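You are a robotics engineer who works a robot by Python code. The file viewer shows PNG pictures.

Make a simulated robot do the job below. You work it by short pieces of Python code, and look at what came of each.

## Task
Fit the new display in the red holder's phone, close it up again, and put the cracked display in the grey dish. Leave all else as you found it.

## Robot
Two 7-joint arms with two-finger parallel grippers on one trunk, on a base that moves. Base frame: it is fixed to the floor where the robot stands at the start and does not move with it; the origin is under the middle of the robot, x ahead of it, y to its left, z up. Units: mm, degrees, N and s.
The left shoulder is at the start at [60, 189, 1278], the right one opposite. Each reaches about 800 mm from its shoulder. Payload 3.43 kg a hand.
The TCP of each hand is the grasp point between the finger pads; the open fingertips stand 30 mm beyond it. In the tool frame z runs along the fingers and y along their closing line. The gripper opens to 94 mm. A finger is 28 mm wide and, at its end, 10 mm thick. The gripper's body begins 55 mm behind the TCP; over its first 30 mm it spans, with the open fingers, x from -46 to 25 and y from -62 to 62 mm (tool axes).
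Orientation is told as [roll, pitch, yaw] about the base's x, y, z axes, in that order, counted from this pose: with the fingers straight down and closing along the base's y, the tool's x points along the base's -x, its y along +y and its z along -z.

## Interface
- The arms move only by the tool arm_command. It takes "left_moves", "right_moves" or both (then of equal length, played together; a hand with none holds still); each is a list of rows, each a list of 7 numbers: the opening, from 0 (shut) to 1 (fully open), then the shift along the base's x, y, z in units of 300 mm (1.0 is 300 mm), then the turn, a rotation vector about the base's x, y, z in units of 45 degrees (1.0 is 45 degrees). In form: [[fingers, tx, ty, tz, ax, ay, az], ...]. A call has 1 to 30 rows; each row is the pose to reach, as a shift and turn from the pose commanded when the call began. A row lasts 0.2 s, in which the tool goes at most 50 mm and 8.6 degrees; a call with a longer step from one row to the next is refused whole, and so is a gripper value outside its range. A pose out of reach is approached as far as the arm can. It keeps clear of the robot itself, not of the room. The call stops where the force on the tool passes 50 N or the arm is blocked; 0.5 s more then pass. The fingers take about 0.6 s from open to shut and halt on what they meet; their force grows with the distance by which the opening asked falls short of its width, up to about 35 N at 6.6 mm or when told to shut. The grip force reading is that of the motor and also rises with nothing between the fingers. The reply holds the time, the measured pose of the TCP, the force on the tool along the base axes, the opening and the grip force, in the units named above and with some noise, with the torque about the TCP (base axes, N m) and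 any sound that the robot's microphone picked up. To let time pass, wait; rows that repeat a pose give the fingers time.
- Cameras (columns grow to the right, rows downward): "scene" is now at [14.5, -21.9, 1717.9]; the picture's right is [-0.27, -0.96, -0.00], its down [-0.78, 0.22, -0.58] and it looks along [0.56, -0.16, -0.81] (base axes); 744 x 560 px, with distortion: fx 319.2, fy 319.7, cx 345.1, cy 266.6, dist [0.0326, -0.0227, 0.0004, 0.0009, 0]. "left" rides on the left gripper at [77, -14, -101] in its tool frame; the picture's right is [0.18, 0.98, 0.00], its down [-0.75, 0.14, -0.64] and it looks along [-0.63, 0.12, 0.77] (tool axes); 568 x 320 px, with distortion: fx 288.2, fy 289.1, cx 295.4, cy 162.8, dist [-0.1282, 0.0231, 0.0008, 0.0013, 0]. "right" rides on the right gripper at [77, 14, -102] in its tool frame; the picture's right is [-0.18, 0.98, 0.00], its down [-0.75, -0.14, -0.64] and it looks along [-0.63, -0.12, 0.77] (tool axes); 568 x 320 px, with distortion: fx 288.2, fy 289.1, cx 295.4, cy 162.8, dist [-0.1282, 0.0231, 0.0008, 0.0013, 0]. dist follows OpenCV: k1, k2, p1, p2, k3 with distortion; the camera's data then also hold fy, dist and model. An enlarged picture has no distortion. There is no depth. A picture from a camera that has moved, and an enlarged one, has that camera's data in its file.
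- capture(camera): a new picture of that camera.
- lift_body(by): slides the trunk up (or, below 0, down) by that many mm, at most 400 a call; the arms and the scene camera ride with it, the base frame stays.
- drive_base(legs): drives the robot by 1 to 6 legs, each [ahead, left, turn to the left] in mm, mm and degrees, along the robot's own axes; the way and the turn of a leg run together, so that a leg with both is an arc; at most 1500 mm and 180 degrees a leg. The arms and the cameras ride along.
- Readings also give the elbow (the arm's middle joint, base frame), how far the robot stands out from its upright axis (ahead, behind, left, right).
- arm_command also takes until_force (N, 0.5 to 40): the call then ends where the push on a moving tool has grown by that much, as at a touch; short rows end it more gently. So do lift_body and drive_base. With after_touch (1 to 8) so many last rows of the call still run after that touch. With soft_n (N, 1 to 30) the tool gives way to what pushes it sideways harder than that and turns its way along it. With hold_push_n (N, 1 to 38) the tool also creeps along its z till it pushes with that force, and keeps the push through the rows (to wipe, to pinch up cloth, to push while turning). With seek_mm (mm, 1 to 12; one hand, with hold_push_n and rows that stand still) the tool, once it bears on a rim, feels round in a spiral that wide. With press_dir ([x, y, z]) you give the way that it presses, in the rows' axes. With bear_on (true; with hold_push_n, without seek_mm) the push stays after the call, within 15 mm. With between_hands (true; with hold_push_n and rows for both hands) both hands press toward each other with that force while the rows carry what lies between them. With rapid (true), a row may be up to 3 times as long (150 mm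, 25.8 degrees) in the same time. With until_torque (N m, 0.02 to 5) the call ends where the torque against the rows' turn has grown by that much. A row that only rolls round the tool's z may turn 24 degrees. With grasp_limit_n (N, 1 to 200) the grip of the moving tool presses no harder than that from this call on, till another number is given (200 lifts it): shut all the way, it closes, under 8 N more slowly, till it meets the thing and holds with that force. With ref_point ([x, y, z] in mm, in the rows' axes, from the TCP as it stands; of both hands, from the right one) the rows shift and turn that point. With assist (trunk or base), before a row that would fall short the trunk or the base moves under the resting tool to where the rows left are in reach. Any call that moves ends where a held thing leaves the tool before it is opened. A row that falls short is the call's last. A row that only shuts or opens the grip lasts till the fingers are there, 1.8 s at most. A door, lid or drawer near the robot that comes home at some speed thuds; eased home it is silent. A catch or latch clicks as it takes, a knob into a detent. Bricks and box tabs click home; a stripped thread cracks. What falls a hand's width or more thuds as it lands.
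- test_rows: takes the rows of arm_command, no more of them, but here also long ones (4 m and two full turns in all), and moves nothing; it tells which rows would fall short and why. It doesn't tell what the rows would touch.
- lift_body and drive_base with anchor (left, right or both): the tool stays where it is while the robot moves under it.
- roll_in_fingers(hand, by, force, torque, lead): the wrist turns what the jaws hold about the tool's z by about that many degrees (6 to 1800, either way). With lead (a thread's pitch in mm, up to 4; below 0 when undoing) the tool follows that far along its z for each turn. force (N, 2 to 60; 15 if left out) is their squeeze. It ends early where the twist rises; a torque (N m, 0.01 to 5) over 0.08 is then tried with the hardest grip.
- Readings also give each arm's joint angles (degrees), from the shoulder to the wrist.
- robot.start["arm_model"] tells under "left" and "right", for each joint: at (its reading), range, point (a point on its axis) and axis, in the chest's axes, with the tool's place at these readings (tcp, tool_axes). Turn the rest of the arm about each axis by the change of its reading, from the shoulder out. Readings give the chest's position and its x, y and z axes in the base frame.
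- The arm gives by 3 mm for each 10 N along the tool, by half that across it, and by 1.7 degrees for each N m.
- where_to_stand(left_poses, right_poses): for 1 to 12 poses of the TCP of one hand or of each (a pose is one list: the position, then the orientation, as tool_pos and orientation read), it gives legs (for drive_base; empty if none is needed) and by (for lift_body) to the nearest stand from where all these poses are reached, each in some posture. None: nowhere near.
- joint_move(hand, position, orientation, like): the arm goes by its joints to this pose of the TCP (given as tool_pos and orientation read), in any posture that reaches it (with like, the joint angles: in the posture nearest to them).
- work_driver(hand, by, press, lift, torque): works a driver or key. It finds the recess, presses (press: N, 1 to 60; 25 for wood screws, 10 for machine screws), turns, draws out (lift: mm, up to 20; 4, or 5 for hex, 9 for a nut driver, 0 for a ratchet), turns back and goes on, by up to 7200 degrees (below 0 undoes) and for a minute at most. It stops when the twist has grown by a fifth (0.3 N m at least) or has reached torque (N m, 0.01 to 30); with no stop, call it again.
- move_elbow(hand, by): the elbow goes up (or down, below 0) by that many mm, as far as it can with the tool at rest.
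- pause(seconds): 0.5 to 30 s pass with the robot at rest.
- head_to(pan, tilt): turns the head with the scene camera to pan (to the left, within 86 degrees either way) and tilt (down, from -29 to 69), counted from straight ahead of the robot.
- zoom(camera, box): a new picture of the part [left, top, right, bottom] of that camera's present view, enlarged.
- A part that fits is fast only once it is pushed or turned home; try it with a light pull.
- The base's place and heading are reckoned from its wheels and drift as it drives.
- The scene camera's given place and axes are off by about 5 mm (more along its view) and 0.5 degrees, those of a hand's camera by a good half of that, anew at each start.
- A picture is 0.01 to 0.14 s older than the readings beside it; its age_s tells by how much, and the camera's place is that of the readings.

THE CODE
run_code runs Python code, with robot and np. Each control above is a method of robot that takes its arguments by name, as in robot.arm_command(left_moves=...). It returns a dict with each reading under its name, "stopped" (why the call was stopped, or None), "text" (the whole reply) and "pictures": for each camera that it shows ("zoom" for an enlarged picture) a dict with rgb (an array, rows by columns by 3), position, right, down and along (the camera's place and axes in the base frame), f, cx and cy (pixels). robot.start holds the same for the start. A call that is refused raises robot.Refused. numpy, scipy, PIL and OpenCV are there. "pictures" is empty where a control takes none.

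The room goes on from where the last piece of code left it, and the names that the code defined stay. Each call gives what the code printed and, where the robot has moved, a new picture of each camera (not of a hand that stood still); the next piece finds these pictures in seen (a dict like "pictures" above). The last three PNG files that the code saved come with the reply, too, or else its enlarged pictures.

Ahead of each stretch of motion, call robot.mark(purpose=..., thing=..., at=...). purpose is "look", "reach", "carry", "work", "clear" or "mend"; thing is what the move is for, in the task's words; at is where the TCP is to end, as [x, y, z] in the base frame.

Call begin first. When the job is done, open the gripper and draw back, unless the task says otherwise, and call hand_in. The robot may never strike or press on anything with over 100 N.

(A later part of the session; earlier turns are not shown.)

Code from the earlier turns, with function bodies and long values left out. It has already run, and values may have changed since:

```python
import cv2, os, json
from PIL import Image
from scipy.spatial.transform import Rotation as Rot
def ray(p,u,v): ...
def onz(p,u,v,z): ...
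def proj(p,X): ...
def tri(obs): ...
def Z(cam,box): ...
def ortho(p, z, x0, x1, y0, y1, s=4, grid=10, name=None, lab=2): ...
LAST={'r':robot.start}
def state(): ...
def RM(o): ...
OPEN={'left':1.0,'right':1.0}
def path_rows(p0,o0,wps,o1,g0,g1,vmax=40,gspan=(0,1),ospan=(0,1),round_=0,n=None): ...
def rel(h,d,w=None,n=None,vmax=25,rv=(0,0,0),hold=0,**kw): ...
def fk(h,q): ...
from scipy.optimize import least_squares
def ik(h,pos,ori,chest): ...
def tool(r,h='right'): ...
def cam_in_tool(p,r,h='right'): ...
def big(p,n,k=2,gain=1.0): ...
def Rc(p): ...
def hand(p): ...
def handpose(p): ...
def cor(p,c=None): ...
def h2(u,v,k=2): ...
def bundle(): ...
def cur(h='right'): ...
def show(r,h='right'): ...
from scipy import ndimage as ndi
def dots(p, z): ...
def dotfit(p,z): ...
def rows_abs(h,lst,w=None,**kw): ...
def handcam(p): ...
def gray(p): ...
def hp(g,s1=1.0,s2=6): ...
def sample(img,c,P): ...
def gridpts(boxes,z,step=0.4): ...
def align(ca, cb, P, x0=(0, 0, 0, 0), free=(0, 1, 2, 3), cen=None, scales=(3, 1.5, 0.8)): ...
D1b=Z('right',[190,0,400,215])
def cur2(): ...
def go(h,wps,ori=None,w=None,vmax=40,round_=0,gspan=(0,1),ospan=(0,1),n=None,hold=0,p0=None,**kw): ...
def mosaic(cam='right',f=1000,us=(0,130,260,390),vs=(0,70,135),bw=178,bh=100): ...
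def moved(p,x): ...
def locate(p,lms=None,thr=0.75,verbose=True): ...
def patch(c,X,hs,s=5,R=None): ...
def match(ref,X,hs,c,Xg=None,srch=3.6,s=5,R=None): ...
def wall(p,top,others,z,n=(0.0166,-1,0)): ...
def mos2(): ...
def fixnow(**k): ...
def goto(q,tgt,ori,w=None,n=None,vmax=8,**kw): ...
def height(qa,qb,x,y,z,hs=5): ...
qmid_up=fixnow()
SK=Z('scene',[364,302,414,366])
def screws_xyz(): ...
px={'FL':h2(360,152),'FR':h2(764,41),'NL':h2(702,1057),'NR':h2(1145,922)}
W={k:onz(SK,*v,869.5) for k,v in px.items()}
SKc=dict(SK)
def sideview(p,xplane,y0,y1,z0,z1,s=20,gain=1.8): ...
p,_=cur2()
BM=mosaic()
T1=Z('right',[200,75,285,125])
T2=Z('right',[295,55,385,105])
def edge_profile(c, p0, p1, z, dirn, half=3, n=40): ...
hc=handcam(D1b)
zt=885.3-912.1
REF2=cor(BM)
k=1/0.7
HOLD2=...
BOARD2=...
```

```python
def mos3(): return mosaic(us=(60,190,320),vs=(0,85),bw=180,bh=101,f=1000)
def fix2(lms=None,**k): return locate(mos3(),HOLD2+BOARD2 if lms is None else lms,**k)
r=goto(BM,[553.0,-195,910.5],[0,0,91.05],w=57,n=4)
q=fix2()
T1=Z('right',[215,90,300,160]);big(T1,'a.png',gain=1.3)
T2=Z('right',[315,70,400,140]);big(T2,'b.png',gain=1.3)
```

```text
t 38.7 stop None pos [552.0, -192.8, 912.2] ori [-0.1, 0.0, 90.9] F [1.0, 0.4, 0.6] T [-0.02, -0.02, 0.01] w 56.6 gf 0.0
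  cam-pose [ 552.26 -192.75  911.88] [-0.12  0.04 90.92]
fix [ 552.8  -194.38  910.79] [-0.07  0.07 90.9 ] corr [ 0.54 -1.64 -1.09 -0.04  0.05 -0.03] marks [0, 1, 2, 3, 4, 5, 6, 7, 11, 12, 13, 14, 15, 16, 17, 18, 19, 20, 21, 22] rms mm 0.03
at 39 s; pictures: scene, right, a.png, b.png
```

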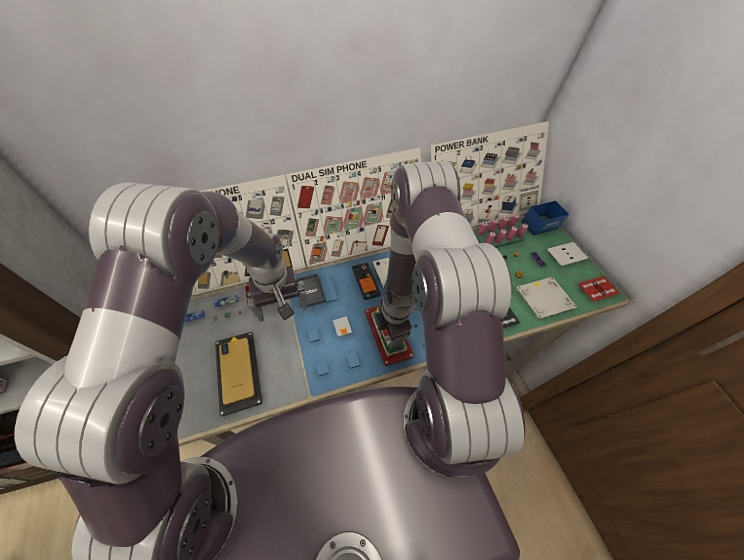

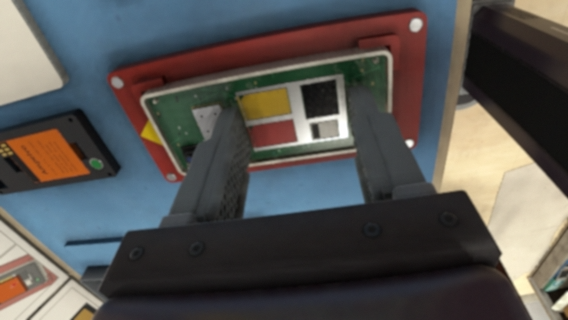

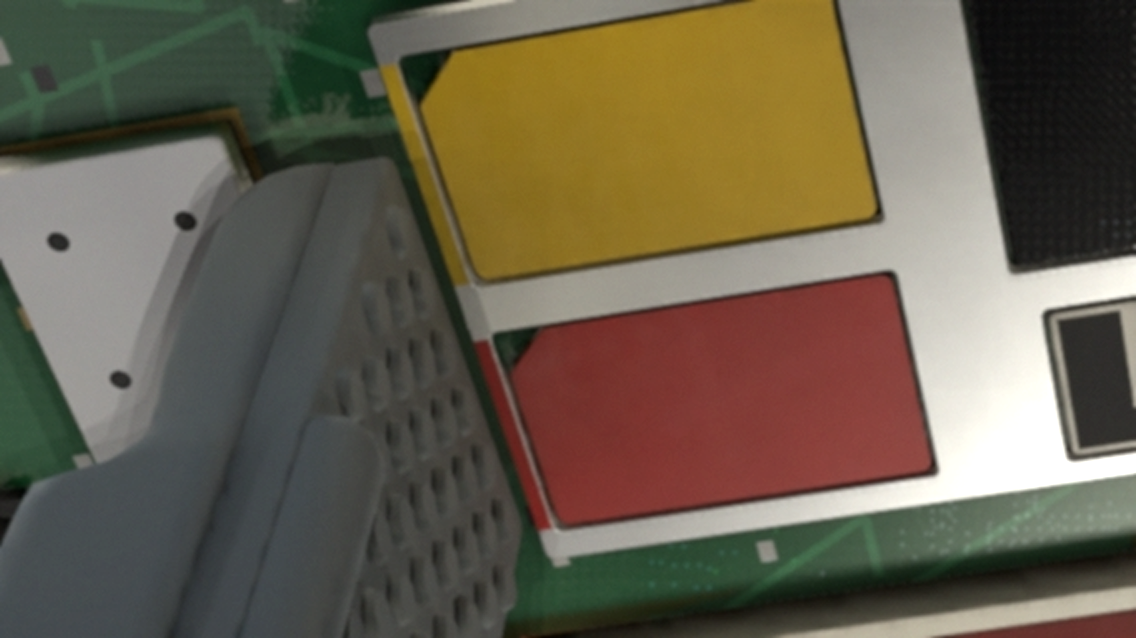

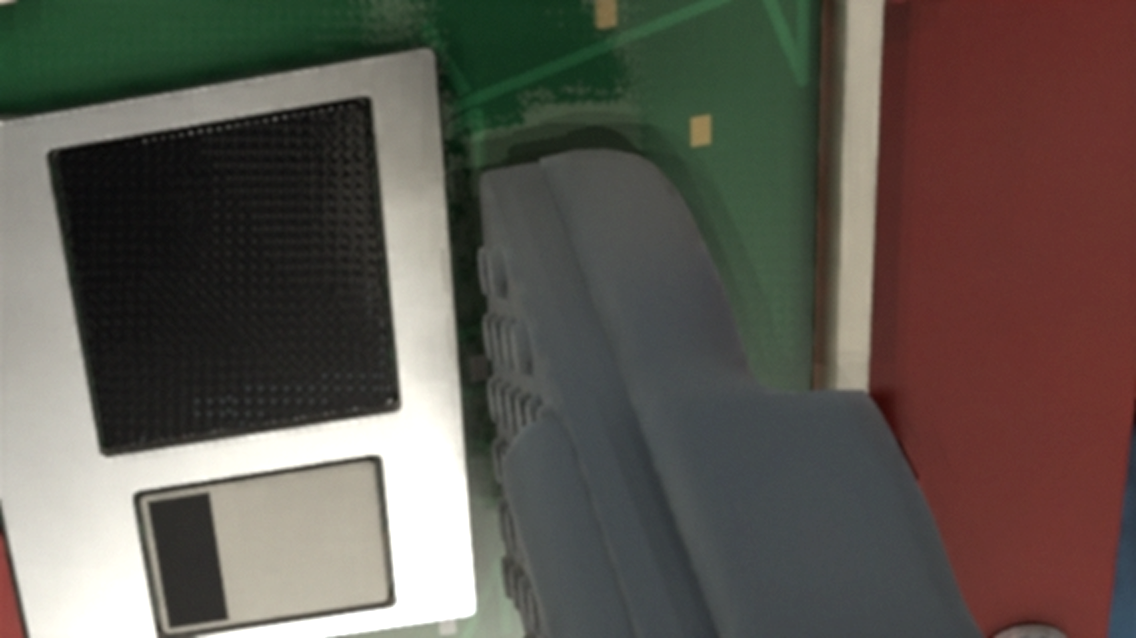

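```python
r=rows_abs('right',[[0.35,0,-1*k,0,0,0.12] for k in range(1,9)],until_force=3)
q=fix2()
T1=Z('right',[215,90,300,160]);big(T1,'a.png',gain=1.3)
T2=Z('right',[315,70,400,140]);big(T2,'b.png',gain=1.3)
```

```text
t 39.6 stop stopped in row 2 (right hand): the force on the tool changed by as much as was asked; the commanded pose now lies on the row's line, as far along as the tool got pos [552.1, -193.1, 911.9] ori [-0.1, 0.0, 91.0] F [0.4, -0.2, -0.4] T [-0.04, 0.0, 0.01] w 56.6 gf 0.2
   > stopped in row 2 (right hand): the force on the tool changed by as much as was asked; the commanded pose now lies on the row's line, as far along as the tool got
  cam-pose [ 552.46 -193.13  911.59] [-0.13  0.03 90.94]
fix [ 553.01 -194.55  910.6 ] [-0.08  0.08 90.9 ] corr [ 0.55 -1.42 -0.99 -0.05  0.05 -0.03] marks [0, 1, 2, 3, 4, 5, 6, 7, 11, 12, 13, 14, 15, 16, 17, 18, 19, 20, 21, 22] rms mm 0.09
at 40 s; pictures: scene, a.png, b.png
```

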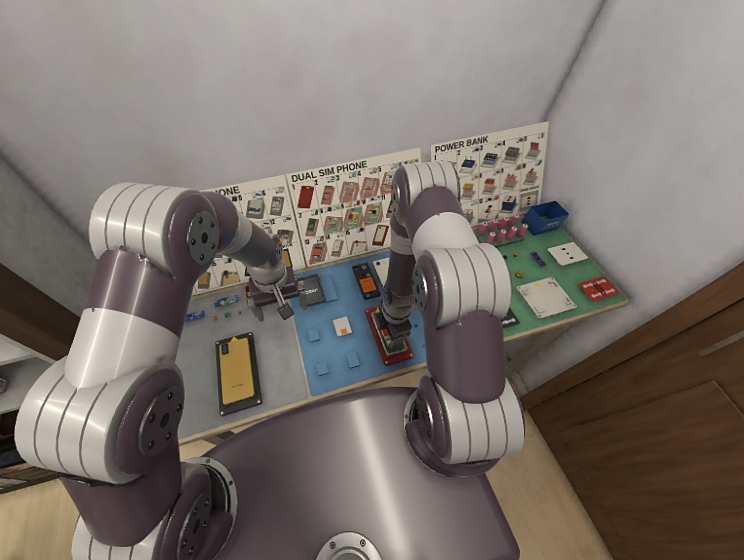

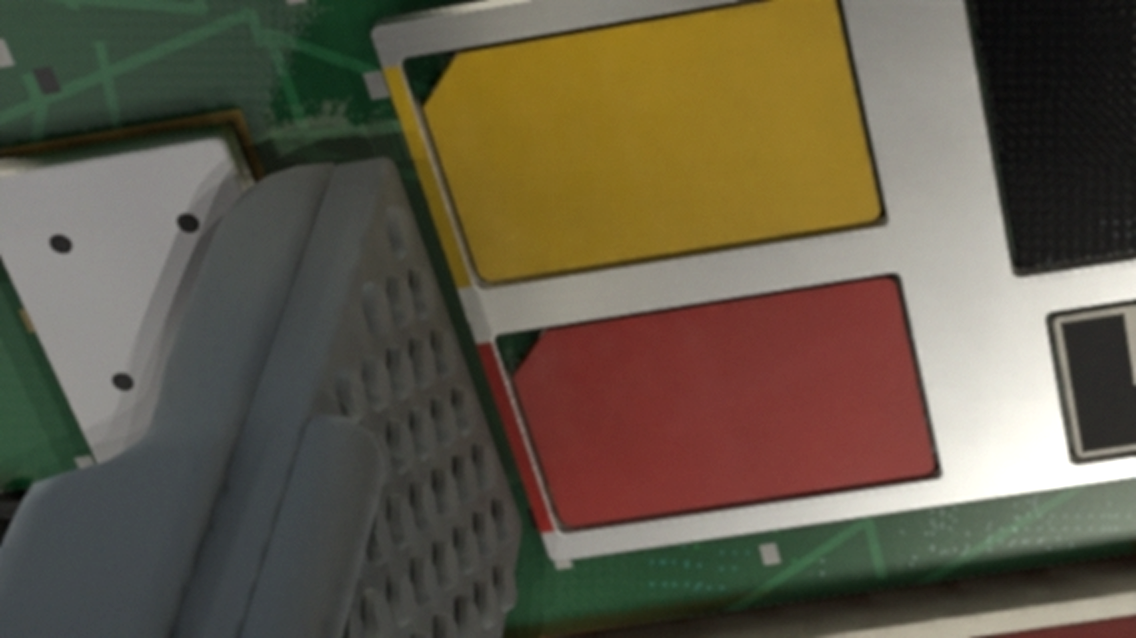

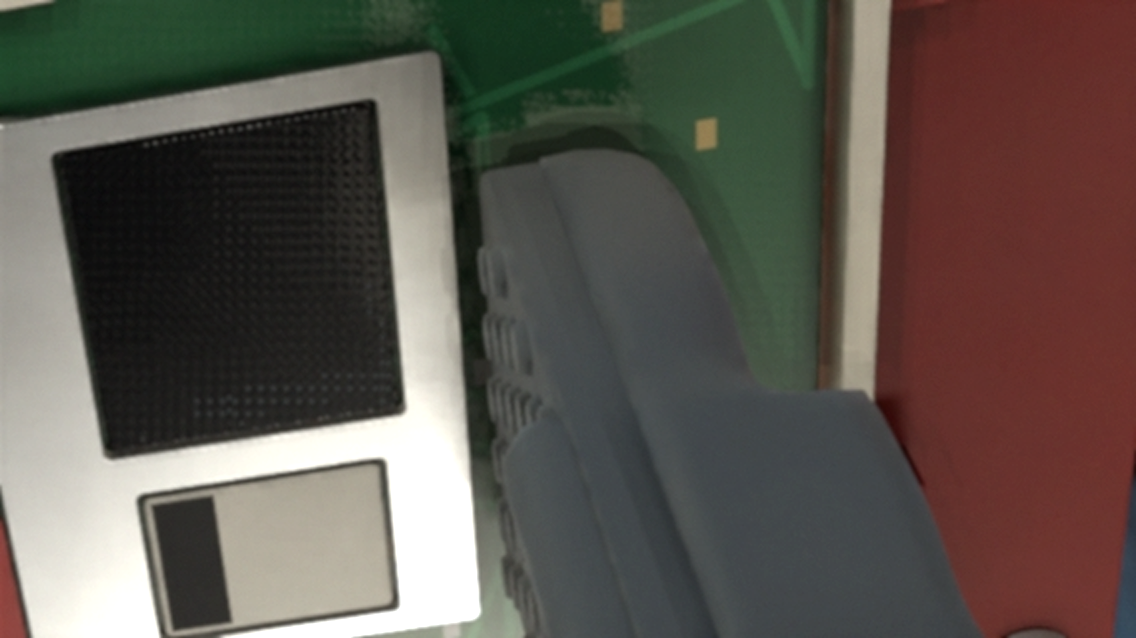

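```python
qt=q
c=cor(qt)
print('screws',[onz(REF2,*proj(REF2,HOLD2[i][1])[0],869.5) for i in (0,1)])
for nm,c in (('BM',REF2),('now',cor(qt))):
    print(nm,'rim far',edge_profile(c,(633.5,-205),(633.5,-215),878.5,(1,0),3),'rim near',edge_profile(c,(503.5,-210),(503.5,-217),878.5,(1,0),3))
    print('  rim R',edge_profile(c,(550,-223.5),(560,-223.5),878.5,(0,1),4),'rim L',edge_profile(c,(550,-167),(560,-167),878.5,(0,1),5))
# scene ortho lengths (scale from screws)
print('scene rim',edge_profile(SKc,(635.5,-185),(635.5,-200),878.5,(1,0),3),edge_profile(SKc,(503.5,-188),(503.5,-203),878.5,(1,0),3))
print('scene rim y',edge_profile(SKc,(550,-224),(560,-224),878.5,(0,1),4),edge_profile(SKc,(550,-166.5),(560,-166.5),878.5,(0,1),4))
print('scene tray',edge_profile(SKc,(582,-180),(582,-190),877,(1,0),3),edge_profile(SKc,(526,-180),(526,-190),877,(1,0),3))
print(np.linalg.norm(W['FR']-W['NR']),np.linalg.norm(W['FL']-W['NL']),np.linalg.norm(W['NL']-W['NR']))
Image.fromarray(cv2.resize(qt['rgb'],None,fx=.7,fy=.7,interpolation=cv2.INTER_AREA)).save('a.png')
SF=Z('scene',[376,322,408,356]);big(SF,'b.png',k=1.5,gain=1.5)
```

```text
screws [array([ 646.7 , -229.54,  869.5 ]), array([ 488.94, -231.71,  869.5 ])]
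BM rim far [(631.25, 9.5), (633.3, 10.7)] rim near [(502.4, 16.1), (504.4, 13.3)]
  rim R [(-227.05, 4.6), (-223.8, 10.2), (-221.8, 18.1)] rim L [(-171.75, 4.0), (-167.75, 11.6), (-165.7, 12.3)]
now rim far [(631.35, 10.0), (633.4, 11.5)] rim near [(502.35, 17.9), (504.3, 15.6)]
  rim R [(-227.1, 5.3), (-223.65, 11.3), (-221.7, 20.4)] rim L [(-171.7, 3.5), (-167.55, 10.3), (-165.5, 10.6)]
scene rim [(633.55, 8.3), (635.5, 5.7)] [(502.15, 8.1), (504.1, 11.8)]
scene rim y [(-224.65, 14.8), (-222.7, 11.7)] [(-167.75, 13.1), (-165.7, 4.9), (-163.55, 9.4)]
scene tray [(581.15, 2.1), (581.75, 2.4), (582.6, 3.6)] [(526.0, 11.2)]
161.682089858658 161.5619753196107 73.45333949459148
at 40 s; pictures: a.png, b.png
```

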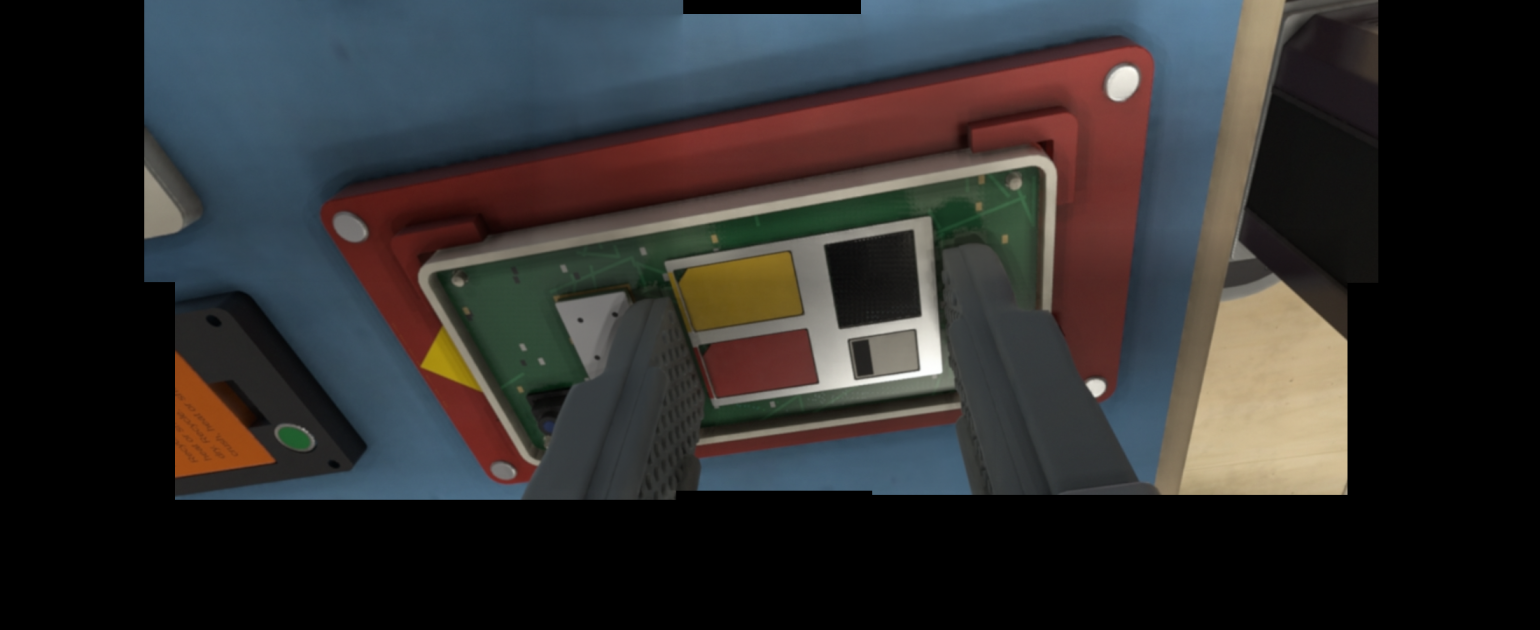

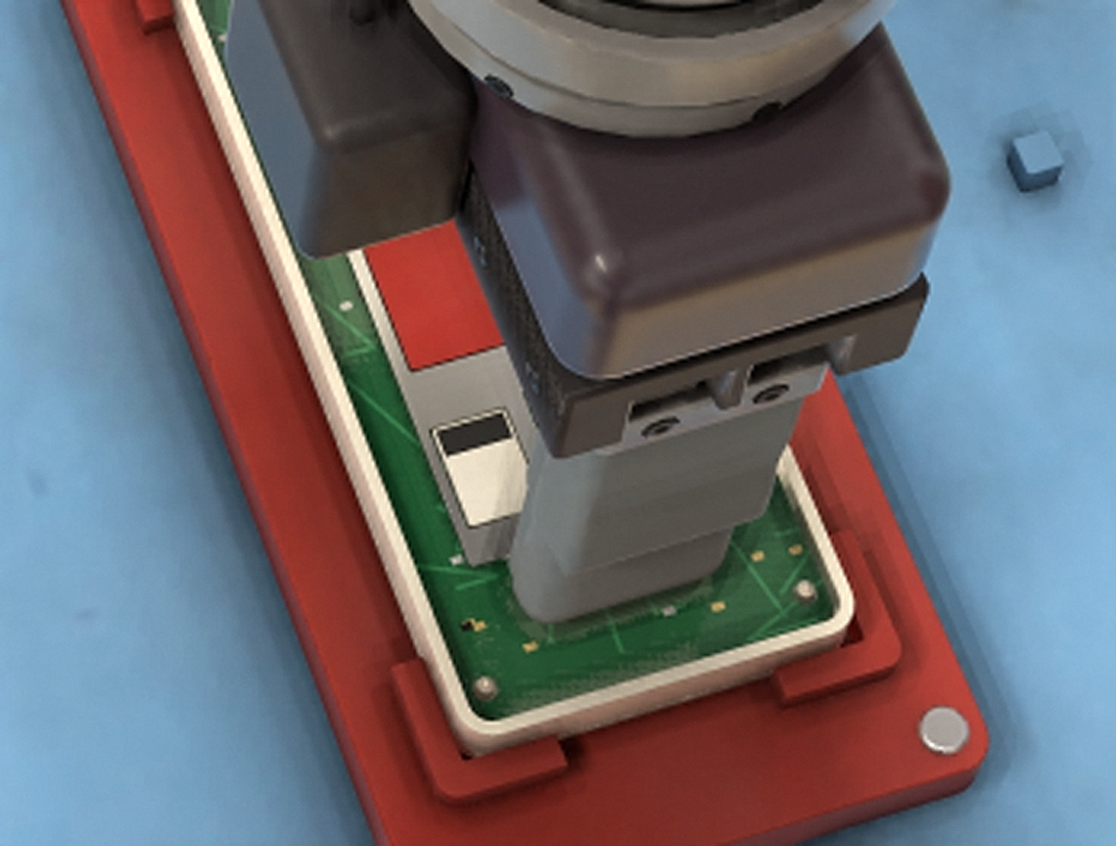

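```python
robot.mark(purpose='reach',thing="phone's circuit board",at=[553,-194.6,907])
r=rows_abs('right',[[0,0,-1],[0,0,-2.2],[0,0,-2.2],[0,0,-2.2]])
q=fix2()
T1=Z('right',[215,90,300,160]);big(T1,'a.png',gain=1.3)
```

```text
t 40.4 stop None pos [552.2, -193.5, 911.3] ori [-0.3, 0.0, 91.0] F [-0.9, 0.6, 4.7] T [0.07, -0.17, 0.07] w 56.3 gf 0.0
  cam-pose [ 552.75 -194.04  911.98] [-0.36 -0.07 91.02]
fix [ 552.91 -194.34  909.84] [-0.5   0.08 90.92] corr [ 0.16 -0.3  -2.14 -0.14 -0.14 -0.11] marks [0, 1, 2, 3, 4, 5, 6, 7, 11, 12, 13, 14, 15, 16, 17, 18, 19, 20, 21, 22] rms mm 0.10
at 40 s; pictures: scene, a.png
```

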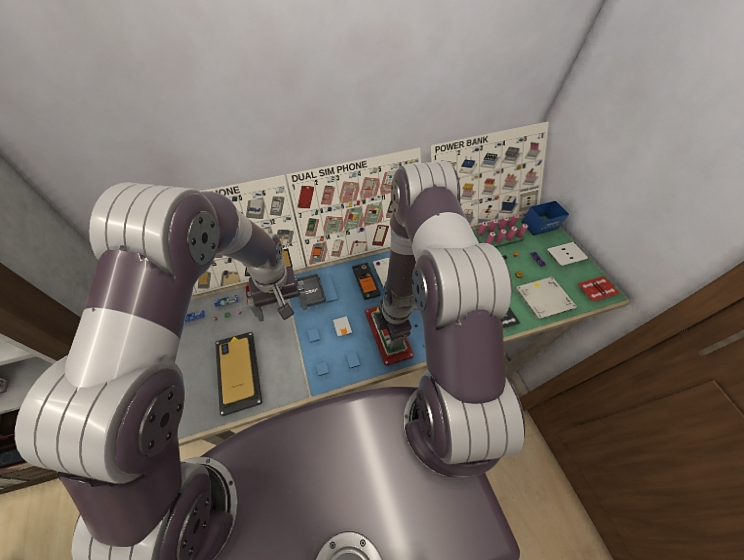

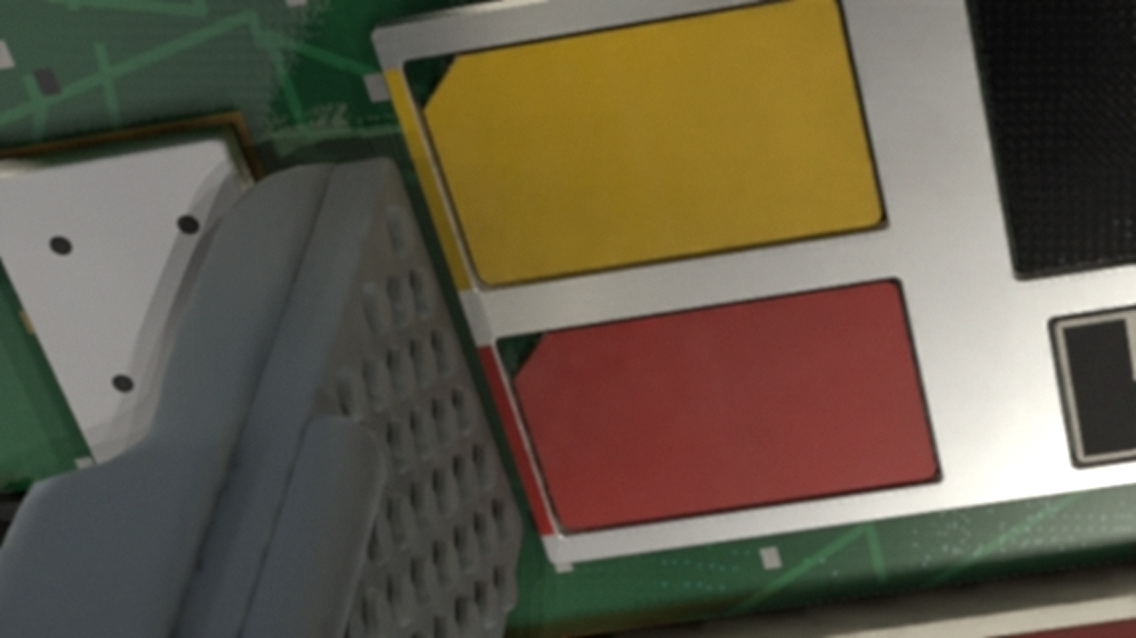

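```python
qp=q
# register scene zoom SK to the REF2 frame on the screws
c=cor(qt);k=1/0.7
SCR={'FR':onz(c,350*k,227*k,869.5),'NR':onz(c,1122*k,81*k,869.5),'FL':onz(c,502.5*k,470*k,869.5)}
SCR['NL']=SCR['NR']+SCR['FL']-SCR['FR'];print(SCR,np.linalg.norm(SCR['FL']-SCR['FR']))
def reg(p,pts,uvs,sp=6,sr=.5):
    def mv(x):
        R=Rot.from_rotvec(x[3:],degrees=True).as_matrix();q=dict(p);q['position']=p['position']+x[:3]
        for k in('right','down','along'): q[k]=R@p[k]
        return q
    s=least_squares(lambda x:np.r_[x[:3]/sp,x[3:]/sr,((proj(mv(x),pts)-uvs)/.3).ravel()],np.zeros(6)+1e-3);print('reg',s.x,s.fun[6:]*.3);return mv(s.x)
SKr=reg(SK,np.array([SCR[k] for k in px]),np.array([px[k] for k in px]),sp=10)
def h3(ca,cb,x,y,z,hs=2.5):
    X=np.array([x,y,z],float);uv,s=match(ca,X,hs,cb,srch=2.5)
    if uv is None: return None
    X,e=tri([(ca,*proj(ca,X)[0]),(cb,*uv)]);return X,e,round(float(s),2)
c=cor(qt)
for nm,xyz in [('chip',(602.5,-215,875.5)),('chip',(619,-195,875.5)),('chip',(511.5,-206.5,875.5)),('chip',(567,-172.5,875.5)),('chip',(570,-216.5,875.5)),('can',(604,-203.5,877.5)),('can',(596,-203.5,877.5)),('tray',(555,-194,877)),('tray',(548,-191,877)),('tray',(579,-210,877)),('tray',(542,-183,877)),('rim',(631.5,-220.5,878.5)),('rim',(504,-222,878.5))]:
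    print(nm,h3(c,SKr,*xyz))
```

```text
{'FR': array([ 646.94, -229.41,  869.5 ]), 'NR': array([ 488.88, -231.93,  869.5 ]), 'FL': array([ 646.58, -157.75,  869.5 ]), 'NL': array([ 488.52, -160.27,  869.5 ])} 71.65980402330355
reg [ 20.82 -12.46  -5.82   1.27   0.73  -0.38] [-0.58  0.1   0.37  0.06  0.26 -0.58 -0.06  0.43]
chip (array([ 602.68, -214.96,  875.45]), [0.15, 0.15], 0.97)
chip (array([ 619.12, -195.03,  875.57]), [0.14, 0.14], 0.98)
chip (array([ 511.81, -206.78,  876.27]), [0.18, 0.18], 0.9)
chip (array([ 565.61, -173.82,  876.6 ]), [1.19, 1.19], 0.72)
chip (array([ 569.92, -216.89,  876.49]), [0.13, 0.13], 0.64)
can (array([ 603.94, -203.77,  878.06]), [0.18, 0.18], 0.98)
can (array([ 595.97, -203.78,  878.09]), [0.19, 0.19], 0.93)
tray (array([ 555.18, -193.95,  877.06]), [0.2, 0.2], 0.97)
tray (array([ 548.2 , -190.91,  877.01]), [0.21, 0.21], 0.95)
tray (array([ 579.22, -209.89,  876.89]), [0.18, 0.18], 0.91)
tray (array([ 542.34, -182.44,  876.45]), [0.37, 0.37], 0.98)
rim (array([ 631.66, -220.53,  878.54]), [0.16, 0.16], 0.95)
rim (array([ 504.11, -221.96,  878.6 ]), [0.11, 0.11], 0.81)
at 40 s; pictures: none, as the robot has not moved
```

```python
robot.mark(purpose='mend',thing="phone's circuit board",at=[552.3,-194.6,908])
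r=rows_abs('right',[[-0.6,0,3.0],[-1.9,0,3.0],[-1.9,0,2.6],[-1.9,0,1.1]],w=58.5)
q=fix2();t,o=handpose(q);print('far pad',t[0]+0.3+r['right_grip_width']/2-30*np.radians(o[0]))
T1=Z('right',[215,90,300,160]);big(T1,'a.png',gain=1.3)
```

```text
t 41.5 stop None pos [550.6, -195.5, 909.6] ori [-0.3, -0.1, 91.0] F [0.0, -0.4, -1.0] T [-0.02, -0.03, 0.0] w 58.3 gf 0.0
  cam-pose [ 550.58 -193.86  909.84] [-0.29 -0.05 91.06]
fix [ 551.11 -194.96  908.76] [-0.51  0.06 90.91] corr [ 0.52 -1.09 -1.07 -0.1  -0.22 -0.15] marks [0, 1, 2, 3, 4, 5, 6, 7, 11, 12, 13, 14, 15, 16, 17, 18, 20, 21, 22] rms mm 0.16
far pad 580.8238896491758
at 42 s; pictures: scene, a.png
```

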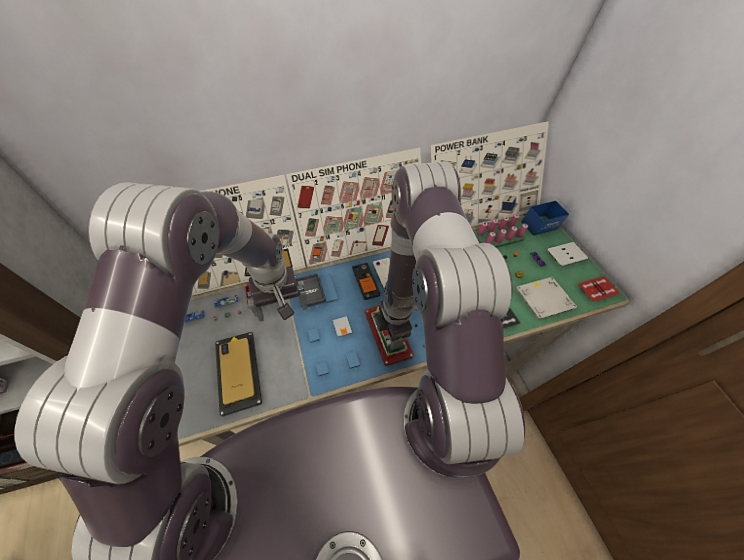

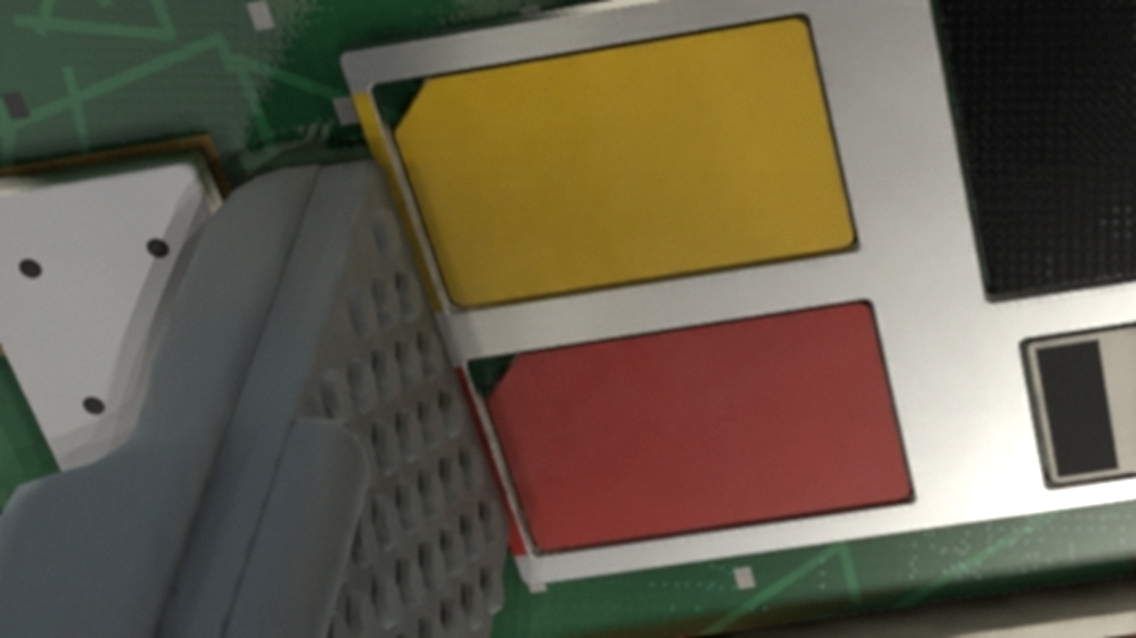

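```python
r=rows_abs('right',[[0.8,0,0.1,0,0.2,0],[1.5,0,0.1,0,0.3,0],[1.5,0,0.1,0,0.3,0],[1.5,0,0.1,0,0.3,0]])
def farpad(q):
    t,o=handpose(q);w=state()['right_grip_width'];print('far pad',round(t[0]+0.3+w/2-32*np.radians(o[0]),2),'near pad',round(t[0]+0.3-w/2-32*np.radians(o[0]),2),'tip z far/near',round(t[2]-32-33*np.radians(o[0]),2),round(t[2]-32+33*np.radians(o[0]),2))
q=fix2();farpad(q)
T1=Z('right',[215,90,300,160]);big(T1,'a.png',gain=1.3)
```

```text
t 42.4 stop None pos [550.3, -194.9, 909.6] ori [0.2, -0.4, 91.0] F [-0.1, 0.8, -0.6] T [0.0, 0.04, 0.02] w 58.2 gf 0.0
  cam-pose [ 552.26 -194.32  909.26] [ 0.32 -0.32 90.93]
fix [ 552.26 -195.01  909.79] [ 0.16 -0.25 90.93] corr [ 0.   -0.69  0.53 -0.08 -0.16 -0.01] marks [0, 1, 2, 3, 4, 5, 6, 7, 11, 12, 13, 14, 15, 16, 17, 18, 20, 21, 22] rms mm 0.28
far pad 581.57 near pad 523.37 tip z far/near 877.69 877.88
at 42 s; pictures: scene, a.png
```

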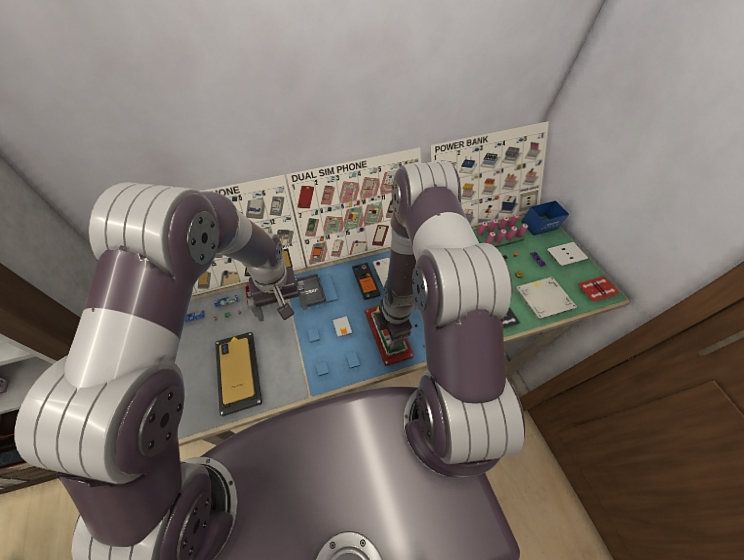

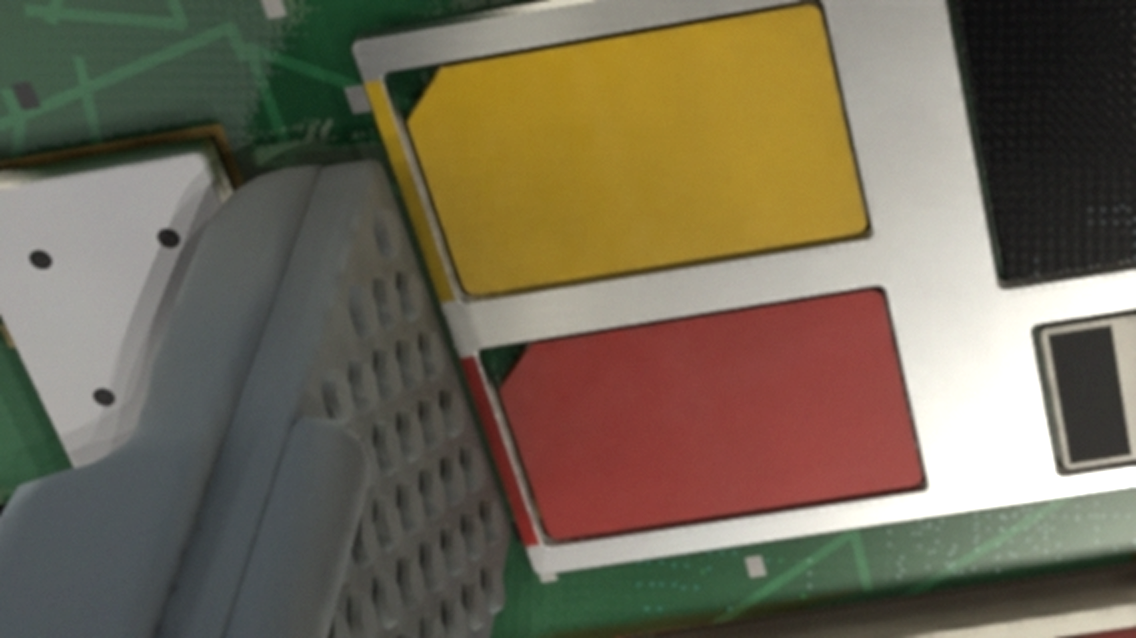

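```python
def resid(q,lms):
    c=cor(q)
    for i,(ref,X,hs) in enumerate(lms):
        uv,s=match(ref,X,hs,c,srch=2)
        if uv is not None and s>.6: print(i,X.round(0),(onz(c,*uv,X[2])-X)[:2].round(2),round(float(s),2))
resid(q,HOLD2+BOARD2)
m=mos3();q1=locate(m,HOLD2);q2=locate(m,BOARD2)
```

```text
0 [ 647. -230.  870.] [-0.08  0.16] 0.99
1 [ 489. -232.  870.] [-0.47  0.22] 0.99
2 [ 650. -193.  869.] [0.04 0.3 ] 0.98
3 [ 500. -227.  873.] [-0.45  0.21] 0.99
4 [ 636. -226.  873.] [-0.08  0.15] 0.96
5 [ 619. -226.  873.] [-0.25  0.12] 0.96
6 [ 517. -229.  873.] [-0.49  0.17] 0.98
7 [ 698. -176.  867.] [0.32 0.35] 0.97
11 [ 580. -211.  877.] [ 0.09 -0.15] 0.95
12 [ 554. -211.  877.] [ 0.07 -0.17] 0.98
13 [ 547. -211.  877.] [ 0.02 -0.15] 0.99
14 [ 555. -195.  877.] [ 0.11 -0.08] 0.98
15 [ 548. -193.  877.] [ 0.08 -0.05] 0.99
16 [ 530. -212.  877.] [ 0.01 -0.15] 0.98
17 [ 545. -179.  877.] [ 0.03 -0.04] 0.99
18 [ 579. -192.  877.] [ 0.01 -0.13] 0.91
19 [ 512. -207.  876.] [-0.1  -0.23] 0.74
20 [ 586. -217.  876.] [ 0.11 -0.01] 0.94
21 [ 603. -215.  876.] [ 0.21 -0.11] 0.98
22 [ 620. -198.  876.] [ 0.3  -0.13] 0.98
fix [ 552.76 -195.13  909.58] [ 0.32 -0.28 91.01] corr [ 0.51 -0.82  0.32 -0.04  0.    0.07] marks [0, 1, 2, 3, 4, 5, 6, 7] rms mm 0.04
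fix [ 552.31 -194.79  909.54] [ 0.3  -0.31 90.97] corr [ 0.05 -0.47  0.28 -0.01 -0.02  0.03] marks [0, 1, 2, 3, 4, 5, 6, 7, 9, 10, 11] rms mm 0.05
at 42 s; pictures: 276_zoom.png, 277_zoom.png, 278_zoom.png
```

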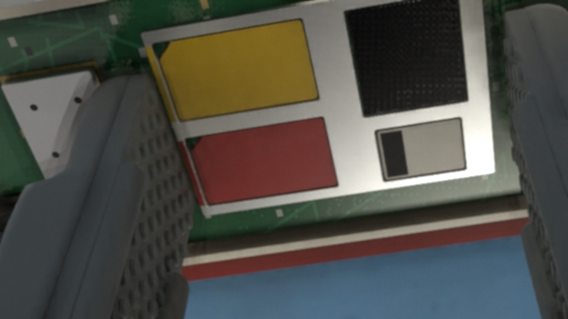

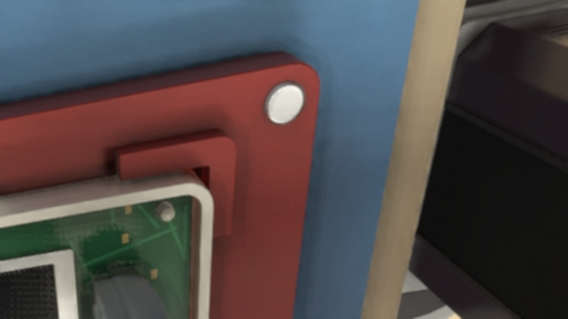

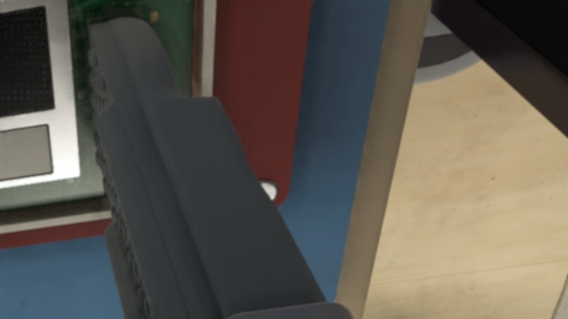

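```python
SHELL2=[(REF2,np.array(X,float),hs) for X,hs in[((631.5,-220.5,878.5),3),((504,-222,878.5),3)]]
POSTS2=[(REF2,onz(REF2,u/0.7,v/0.7,878.5),1.6) for u,v in[(497,256),(1024,160)]]
resid(q1,SHELL2+POSTS2+BOARD2[:4])
for nm,c in (('BM',REF2),('now',cor(q1))):
    print(nm,'rim far',edge_profile(c,(633.5,-205),(633.5,-215),878.5,(1,0),3),'rim near',edge_profile(c,(503.5,-210),(503.5,-217),878.5,(1,0),3))
    print('  rim R',edge_profile(c,(550,-223.5),(560,-223.5),878.5,(0,1),3),edge_profile(c,(600,-223.5),(610,-223.5),878.5,(0,1),3))
a=np.vstack([np.hstack([ortho(c,877,615,645,-235,-205,s=16,grid=0) for c in (REF2,cor(q1))]),np.hstack([ortho(c,877,492,522,-235,-205,s=16,grid=0) for c in (REF2,cor(q1))])])
Image.fromarray(a).save('a.png')
```

```text
0 [ 632. -220.  878.] [0.01 0.01] 0.99
1 [ 504. -222.  878.] [0.01 0.03] 0.98
2 [ 625. -218.  878.] [-0.06 -0.05] 0.98
3 [ 511. -220.  878.] [ 0.02 -0.05] 0.97
4 [ 580. -211.  877.] [ 0.44 -0.35] 0.96
5 [ 554. -211.  877.] [ 0.48 -0.38] 0.98
6 [ 547. -211.  877.] [ 0.45 -0.36] 0.99
7 [ 555. -195.  877.] [ 0.49 -0.32] 0.98
BM rim far [(631.25, 9.5), (633.3, 10.7)] rim near [(502.4, 16.1), (504.4, 13.3)]
  rim R [(-223.8, 10.2), (-221.8, 18.1)] [(-226.3, 5.5), (-223.1, 3.6), (-221.1, 11.3)]
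now rim far [(631.35, 10.3), (633.4, 12.0)] rim near [(502.4, 18.8), (504.45, 15.3)]
  rim R [(-223.75, 10.5), (-221.8, 18.3)] [(-223.05, 4.2), (-221.1, 12.1)]
at 42 s; pictures: a.png
```

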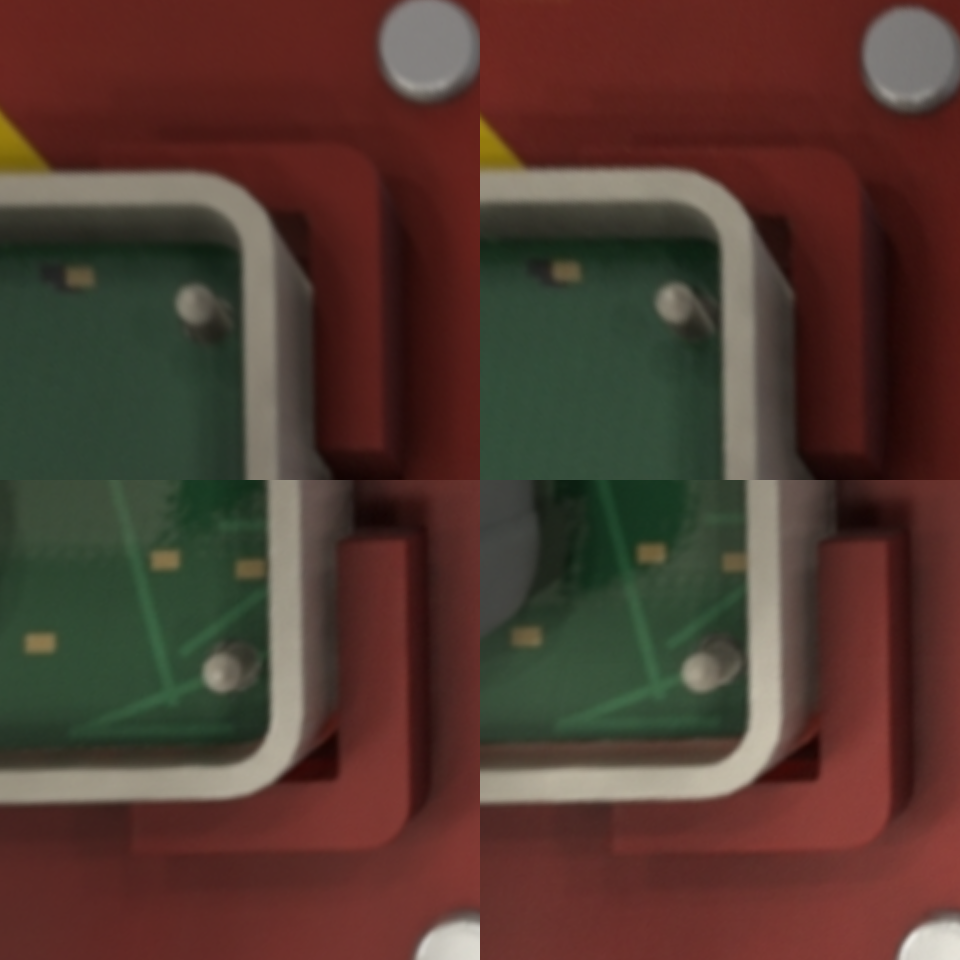

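```python
robot.mark(purpose='reach',thing="phone's circuit board",at=[552.8,-195,907.7])
r=rows_abs('right',[[0.2,0,-1,0,-0.1,0],[0.3,0,-2,0,-0.15,0],[0.3,0,-2.8,0,-0.15,0],[0.3,0,-2.8,0,-0.15,0],[0.3,0,-2.8,0,-0.15,0]])
m=mos3();q1=locate(m,HOLD2+SHELL2);q2=locate(m,BOARD2);farpad(q2)
T1=Z('right',[215,90,300,160]);big(T1,'a.png',gain=1.3)
```

```text
t 43.5 stop None pos [551.9, -193.8, 910.2] ori [-0.1, -0.1, 90.9] F [-2.0, -2.3, 8.3] T [-0.1, -0.18, 0.0] w 58.1 gf 0.1
  cam-pose [ 551.38 -194.35  910.22] [-0.2  -0.13 90.94]
fix [ 552.62 -194.78  908.89] [-0.06 -0.1  90.89] corr [ 1.25 -0.43 -1.33 -0.03  0.13 -0.04] marks [0, 1, 2, 3, 4, 5, 6, 7, 11, 12] rms mm 0.04
fix [ 552.14 -194.49  908.85] [-0.15 -0.13 90.85] corr [ 0.76 -0.13 -1.37  0.    0.04 -0.09] marks [0, 1, 2, 3, 4, 5, 6, 7, 8, 9, 10, 11] rms mm 0.05
far pad 581.58 near pad 523.48 tip z far/near 876.94 876.76
at 44 s; pictures: scene, a.png
```

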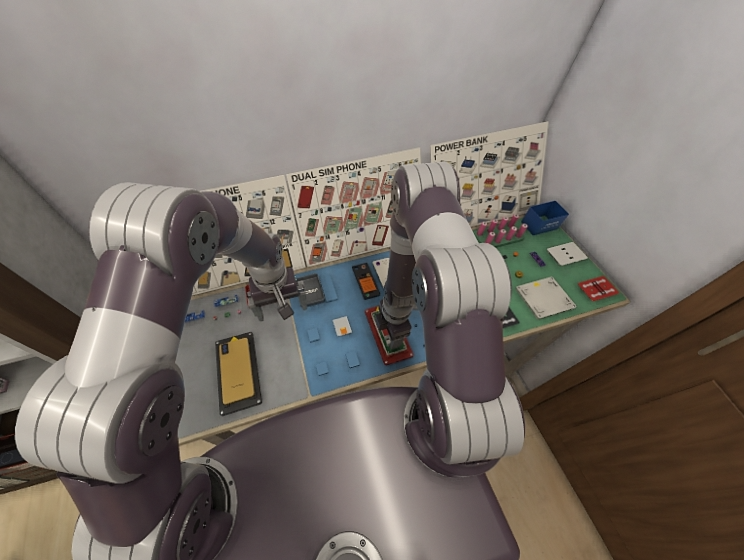

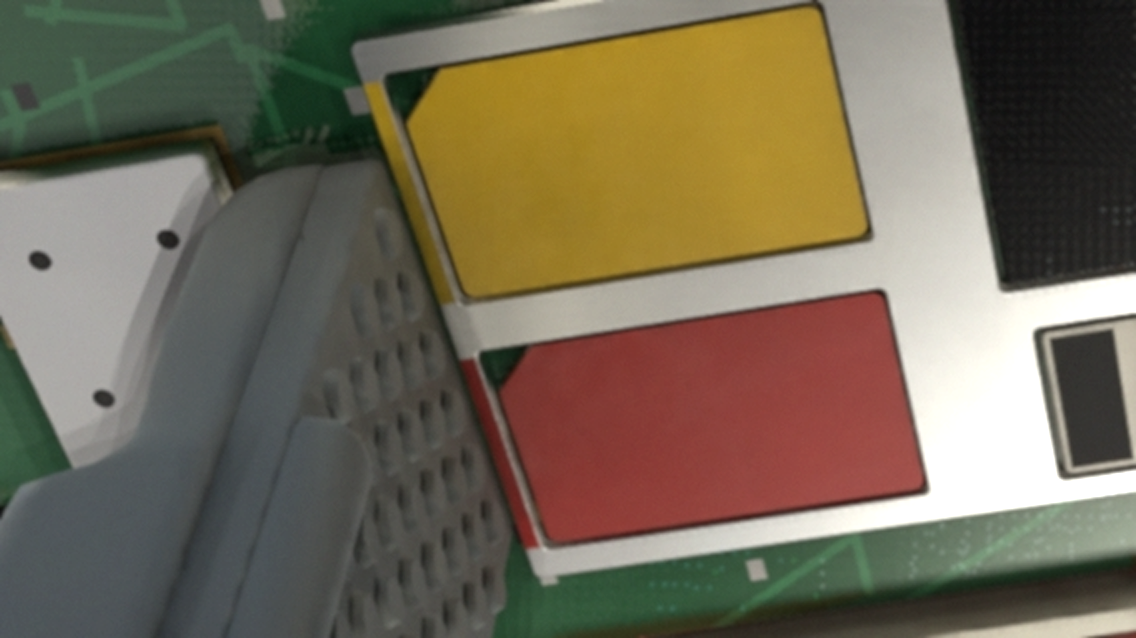

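```python
print(edge_profile(cor(q2),(607.5,-203),(607.5,-208),878.05,(1,0),2))
robot.mark(purpose='mend',thing="phone's circuit board",at=[567,-202,908])
t,o=handpose(q1);t=t+[0.3,0.3,-2.3]   # commanded pose lies below the loaded one
d=np.array([567.0,-202,912.5])-t
rows=[[58.1/94,0,0,4/300,0,0,0],[58.1/94,0,0,7.5/300,0,0,0]]
for u in(0.25,0.6,0.9,1,1): rows.append([float(58.1+27*u)/94,float(d[0]*u/300),float(d[1]*u/300),float((d[2]+2*np.sin(np.pi*min(u,1)))/300),0,0,0])
r=robot.arm_command(right_moves=rows);LAST['r']=r;OPEN['right']=rows[-1][0];show(r)
m=mos3();q1=locate(m,HOLD2+SHELL2);q2=locate(m,BOARD2);farpad(q2)
Image.fromarray(cv2.resize(m['rgb'][:720,200:2000],None,fx=.8,fy=.8,interpolation=cv2.INTER_AREA)).save('a.png')
```

```text
[(607.45, 12.5)]
t 45.1 stop None pos [566.4, -202.1, 913.9] ori [0.2, 0.2, 91.0] F [0.1, 0.0, -0.1] T [0.06, -0.01, -0.03] w 84.8 gf 0.0
   > heard: pop
fix [ 567.11 -201.79  912.27] [ 0.22  0.24 90.99] corr [ 1.75  0.81 -0.75 -0.01 -0.02  0.02] marks [0, 1, 2, 3, 4, 5, 6, 7, 8, 9, 11, 12] rms mm 0.06
fix [ 566.77 -202.08  912.29] [ 0.22  0.25 90.98] corr [ 1.42  0.52 -0.74 -0.01 -0.03  0.01] marks [0, 1, 2, 3, 4, 5, 6, 7, 9, 10] rms mm 0.03
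far pad 609.35 near pad 524.55 tip z far/near 880.16 880.41
at 45 s; pictures: scene, right, a.png
```

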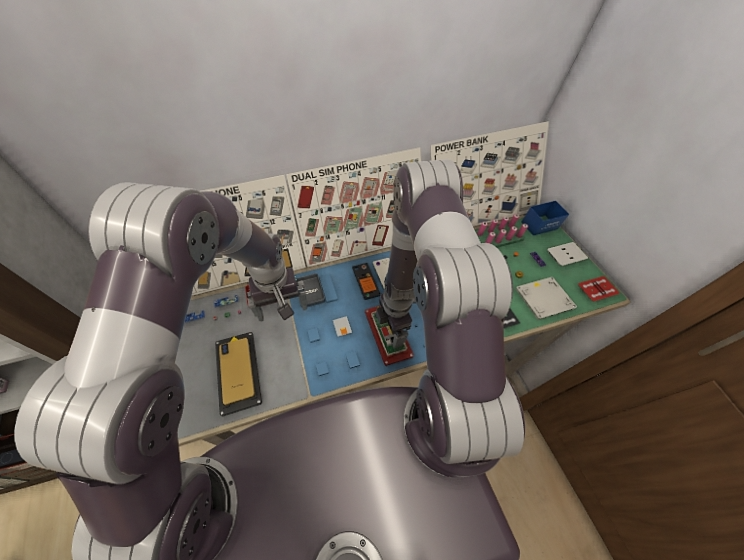

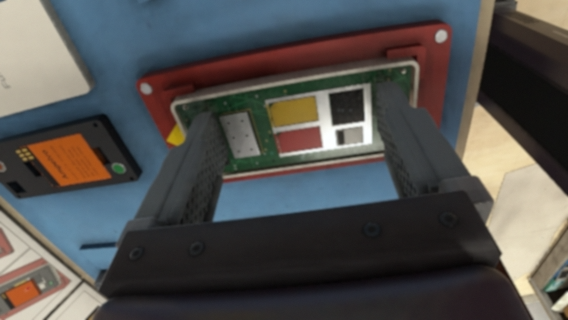

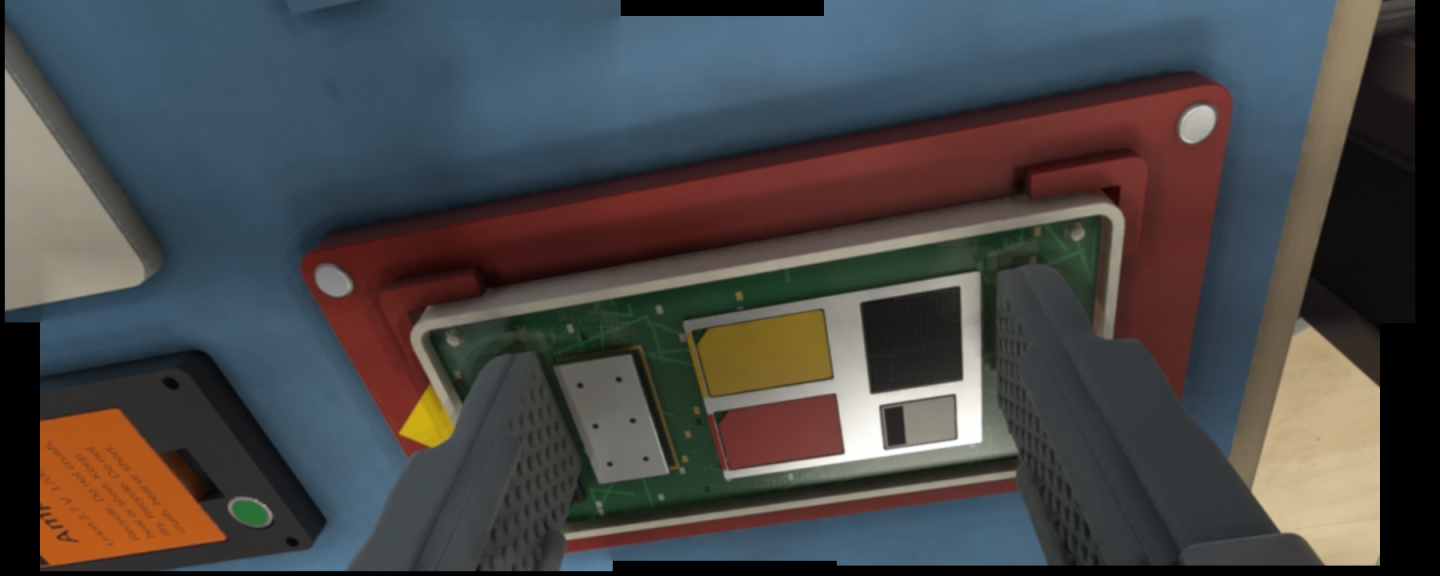

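```python
c2=cor(q2)
a=np.hstack([ortho(c,878.05,585,615,-216,-172,s=16,grid=5,lab=1) for c in (cor(qt),c2)])
Image.fromarray(a).save('a.png')
T1=Z('right',[205,100,290,165]);big(T1,'b.png',gain=1.3)
for xy in[(604,-203.5),(596,-203.5)]:
    uv,s=match(cor(qt),np.array([*xy,878.05]),2.5,c2,srch=3);print(onz(c2,*uv,878.05)-[*xy,878.05],s)
```

```text
[ 1.03 -0.05  0.  ] 0.97956586
[1.06 0.02 0.  ] 0.92205584
at 45 s; pictures: a.png, b.png
```

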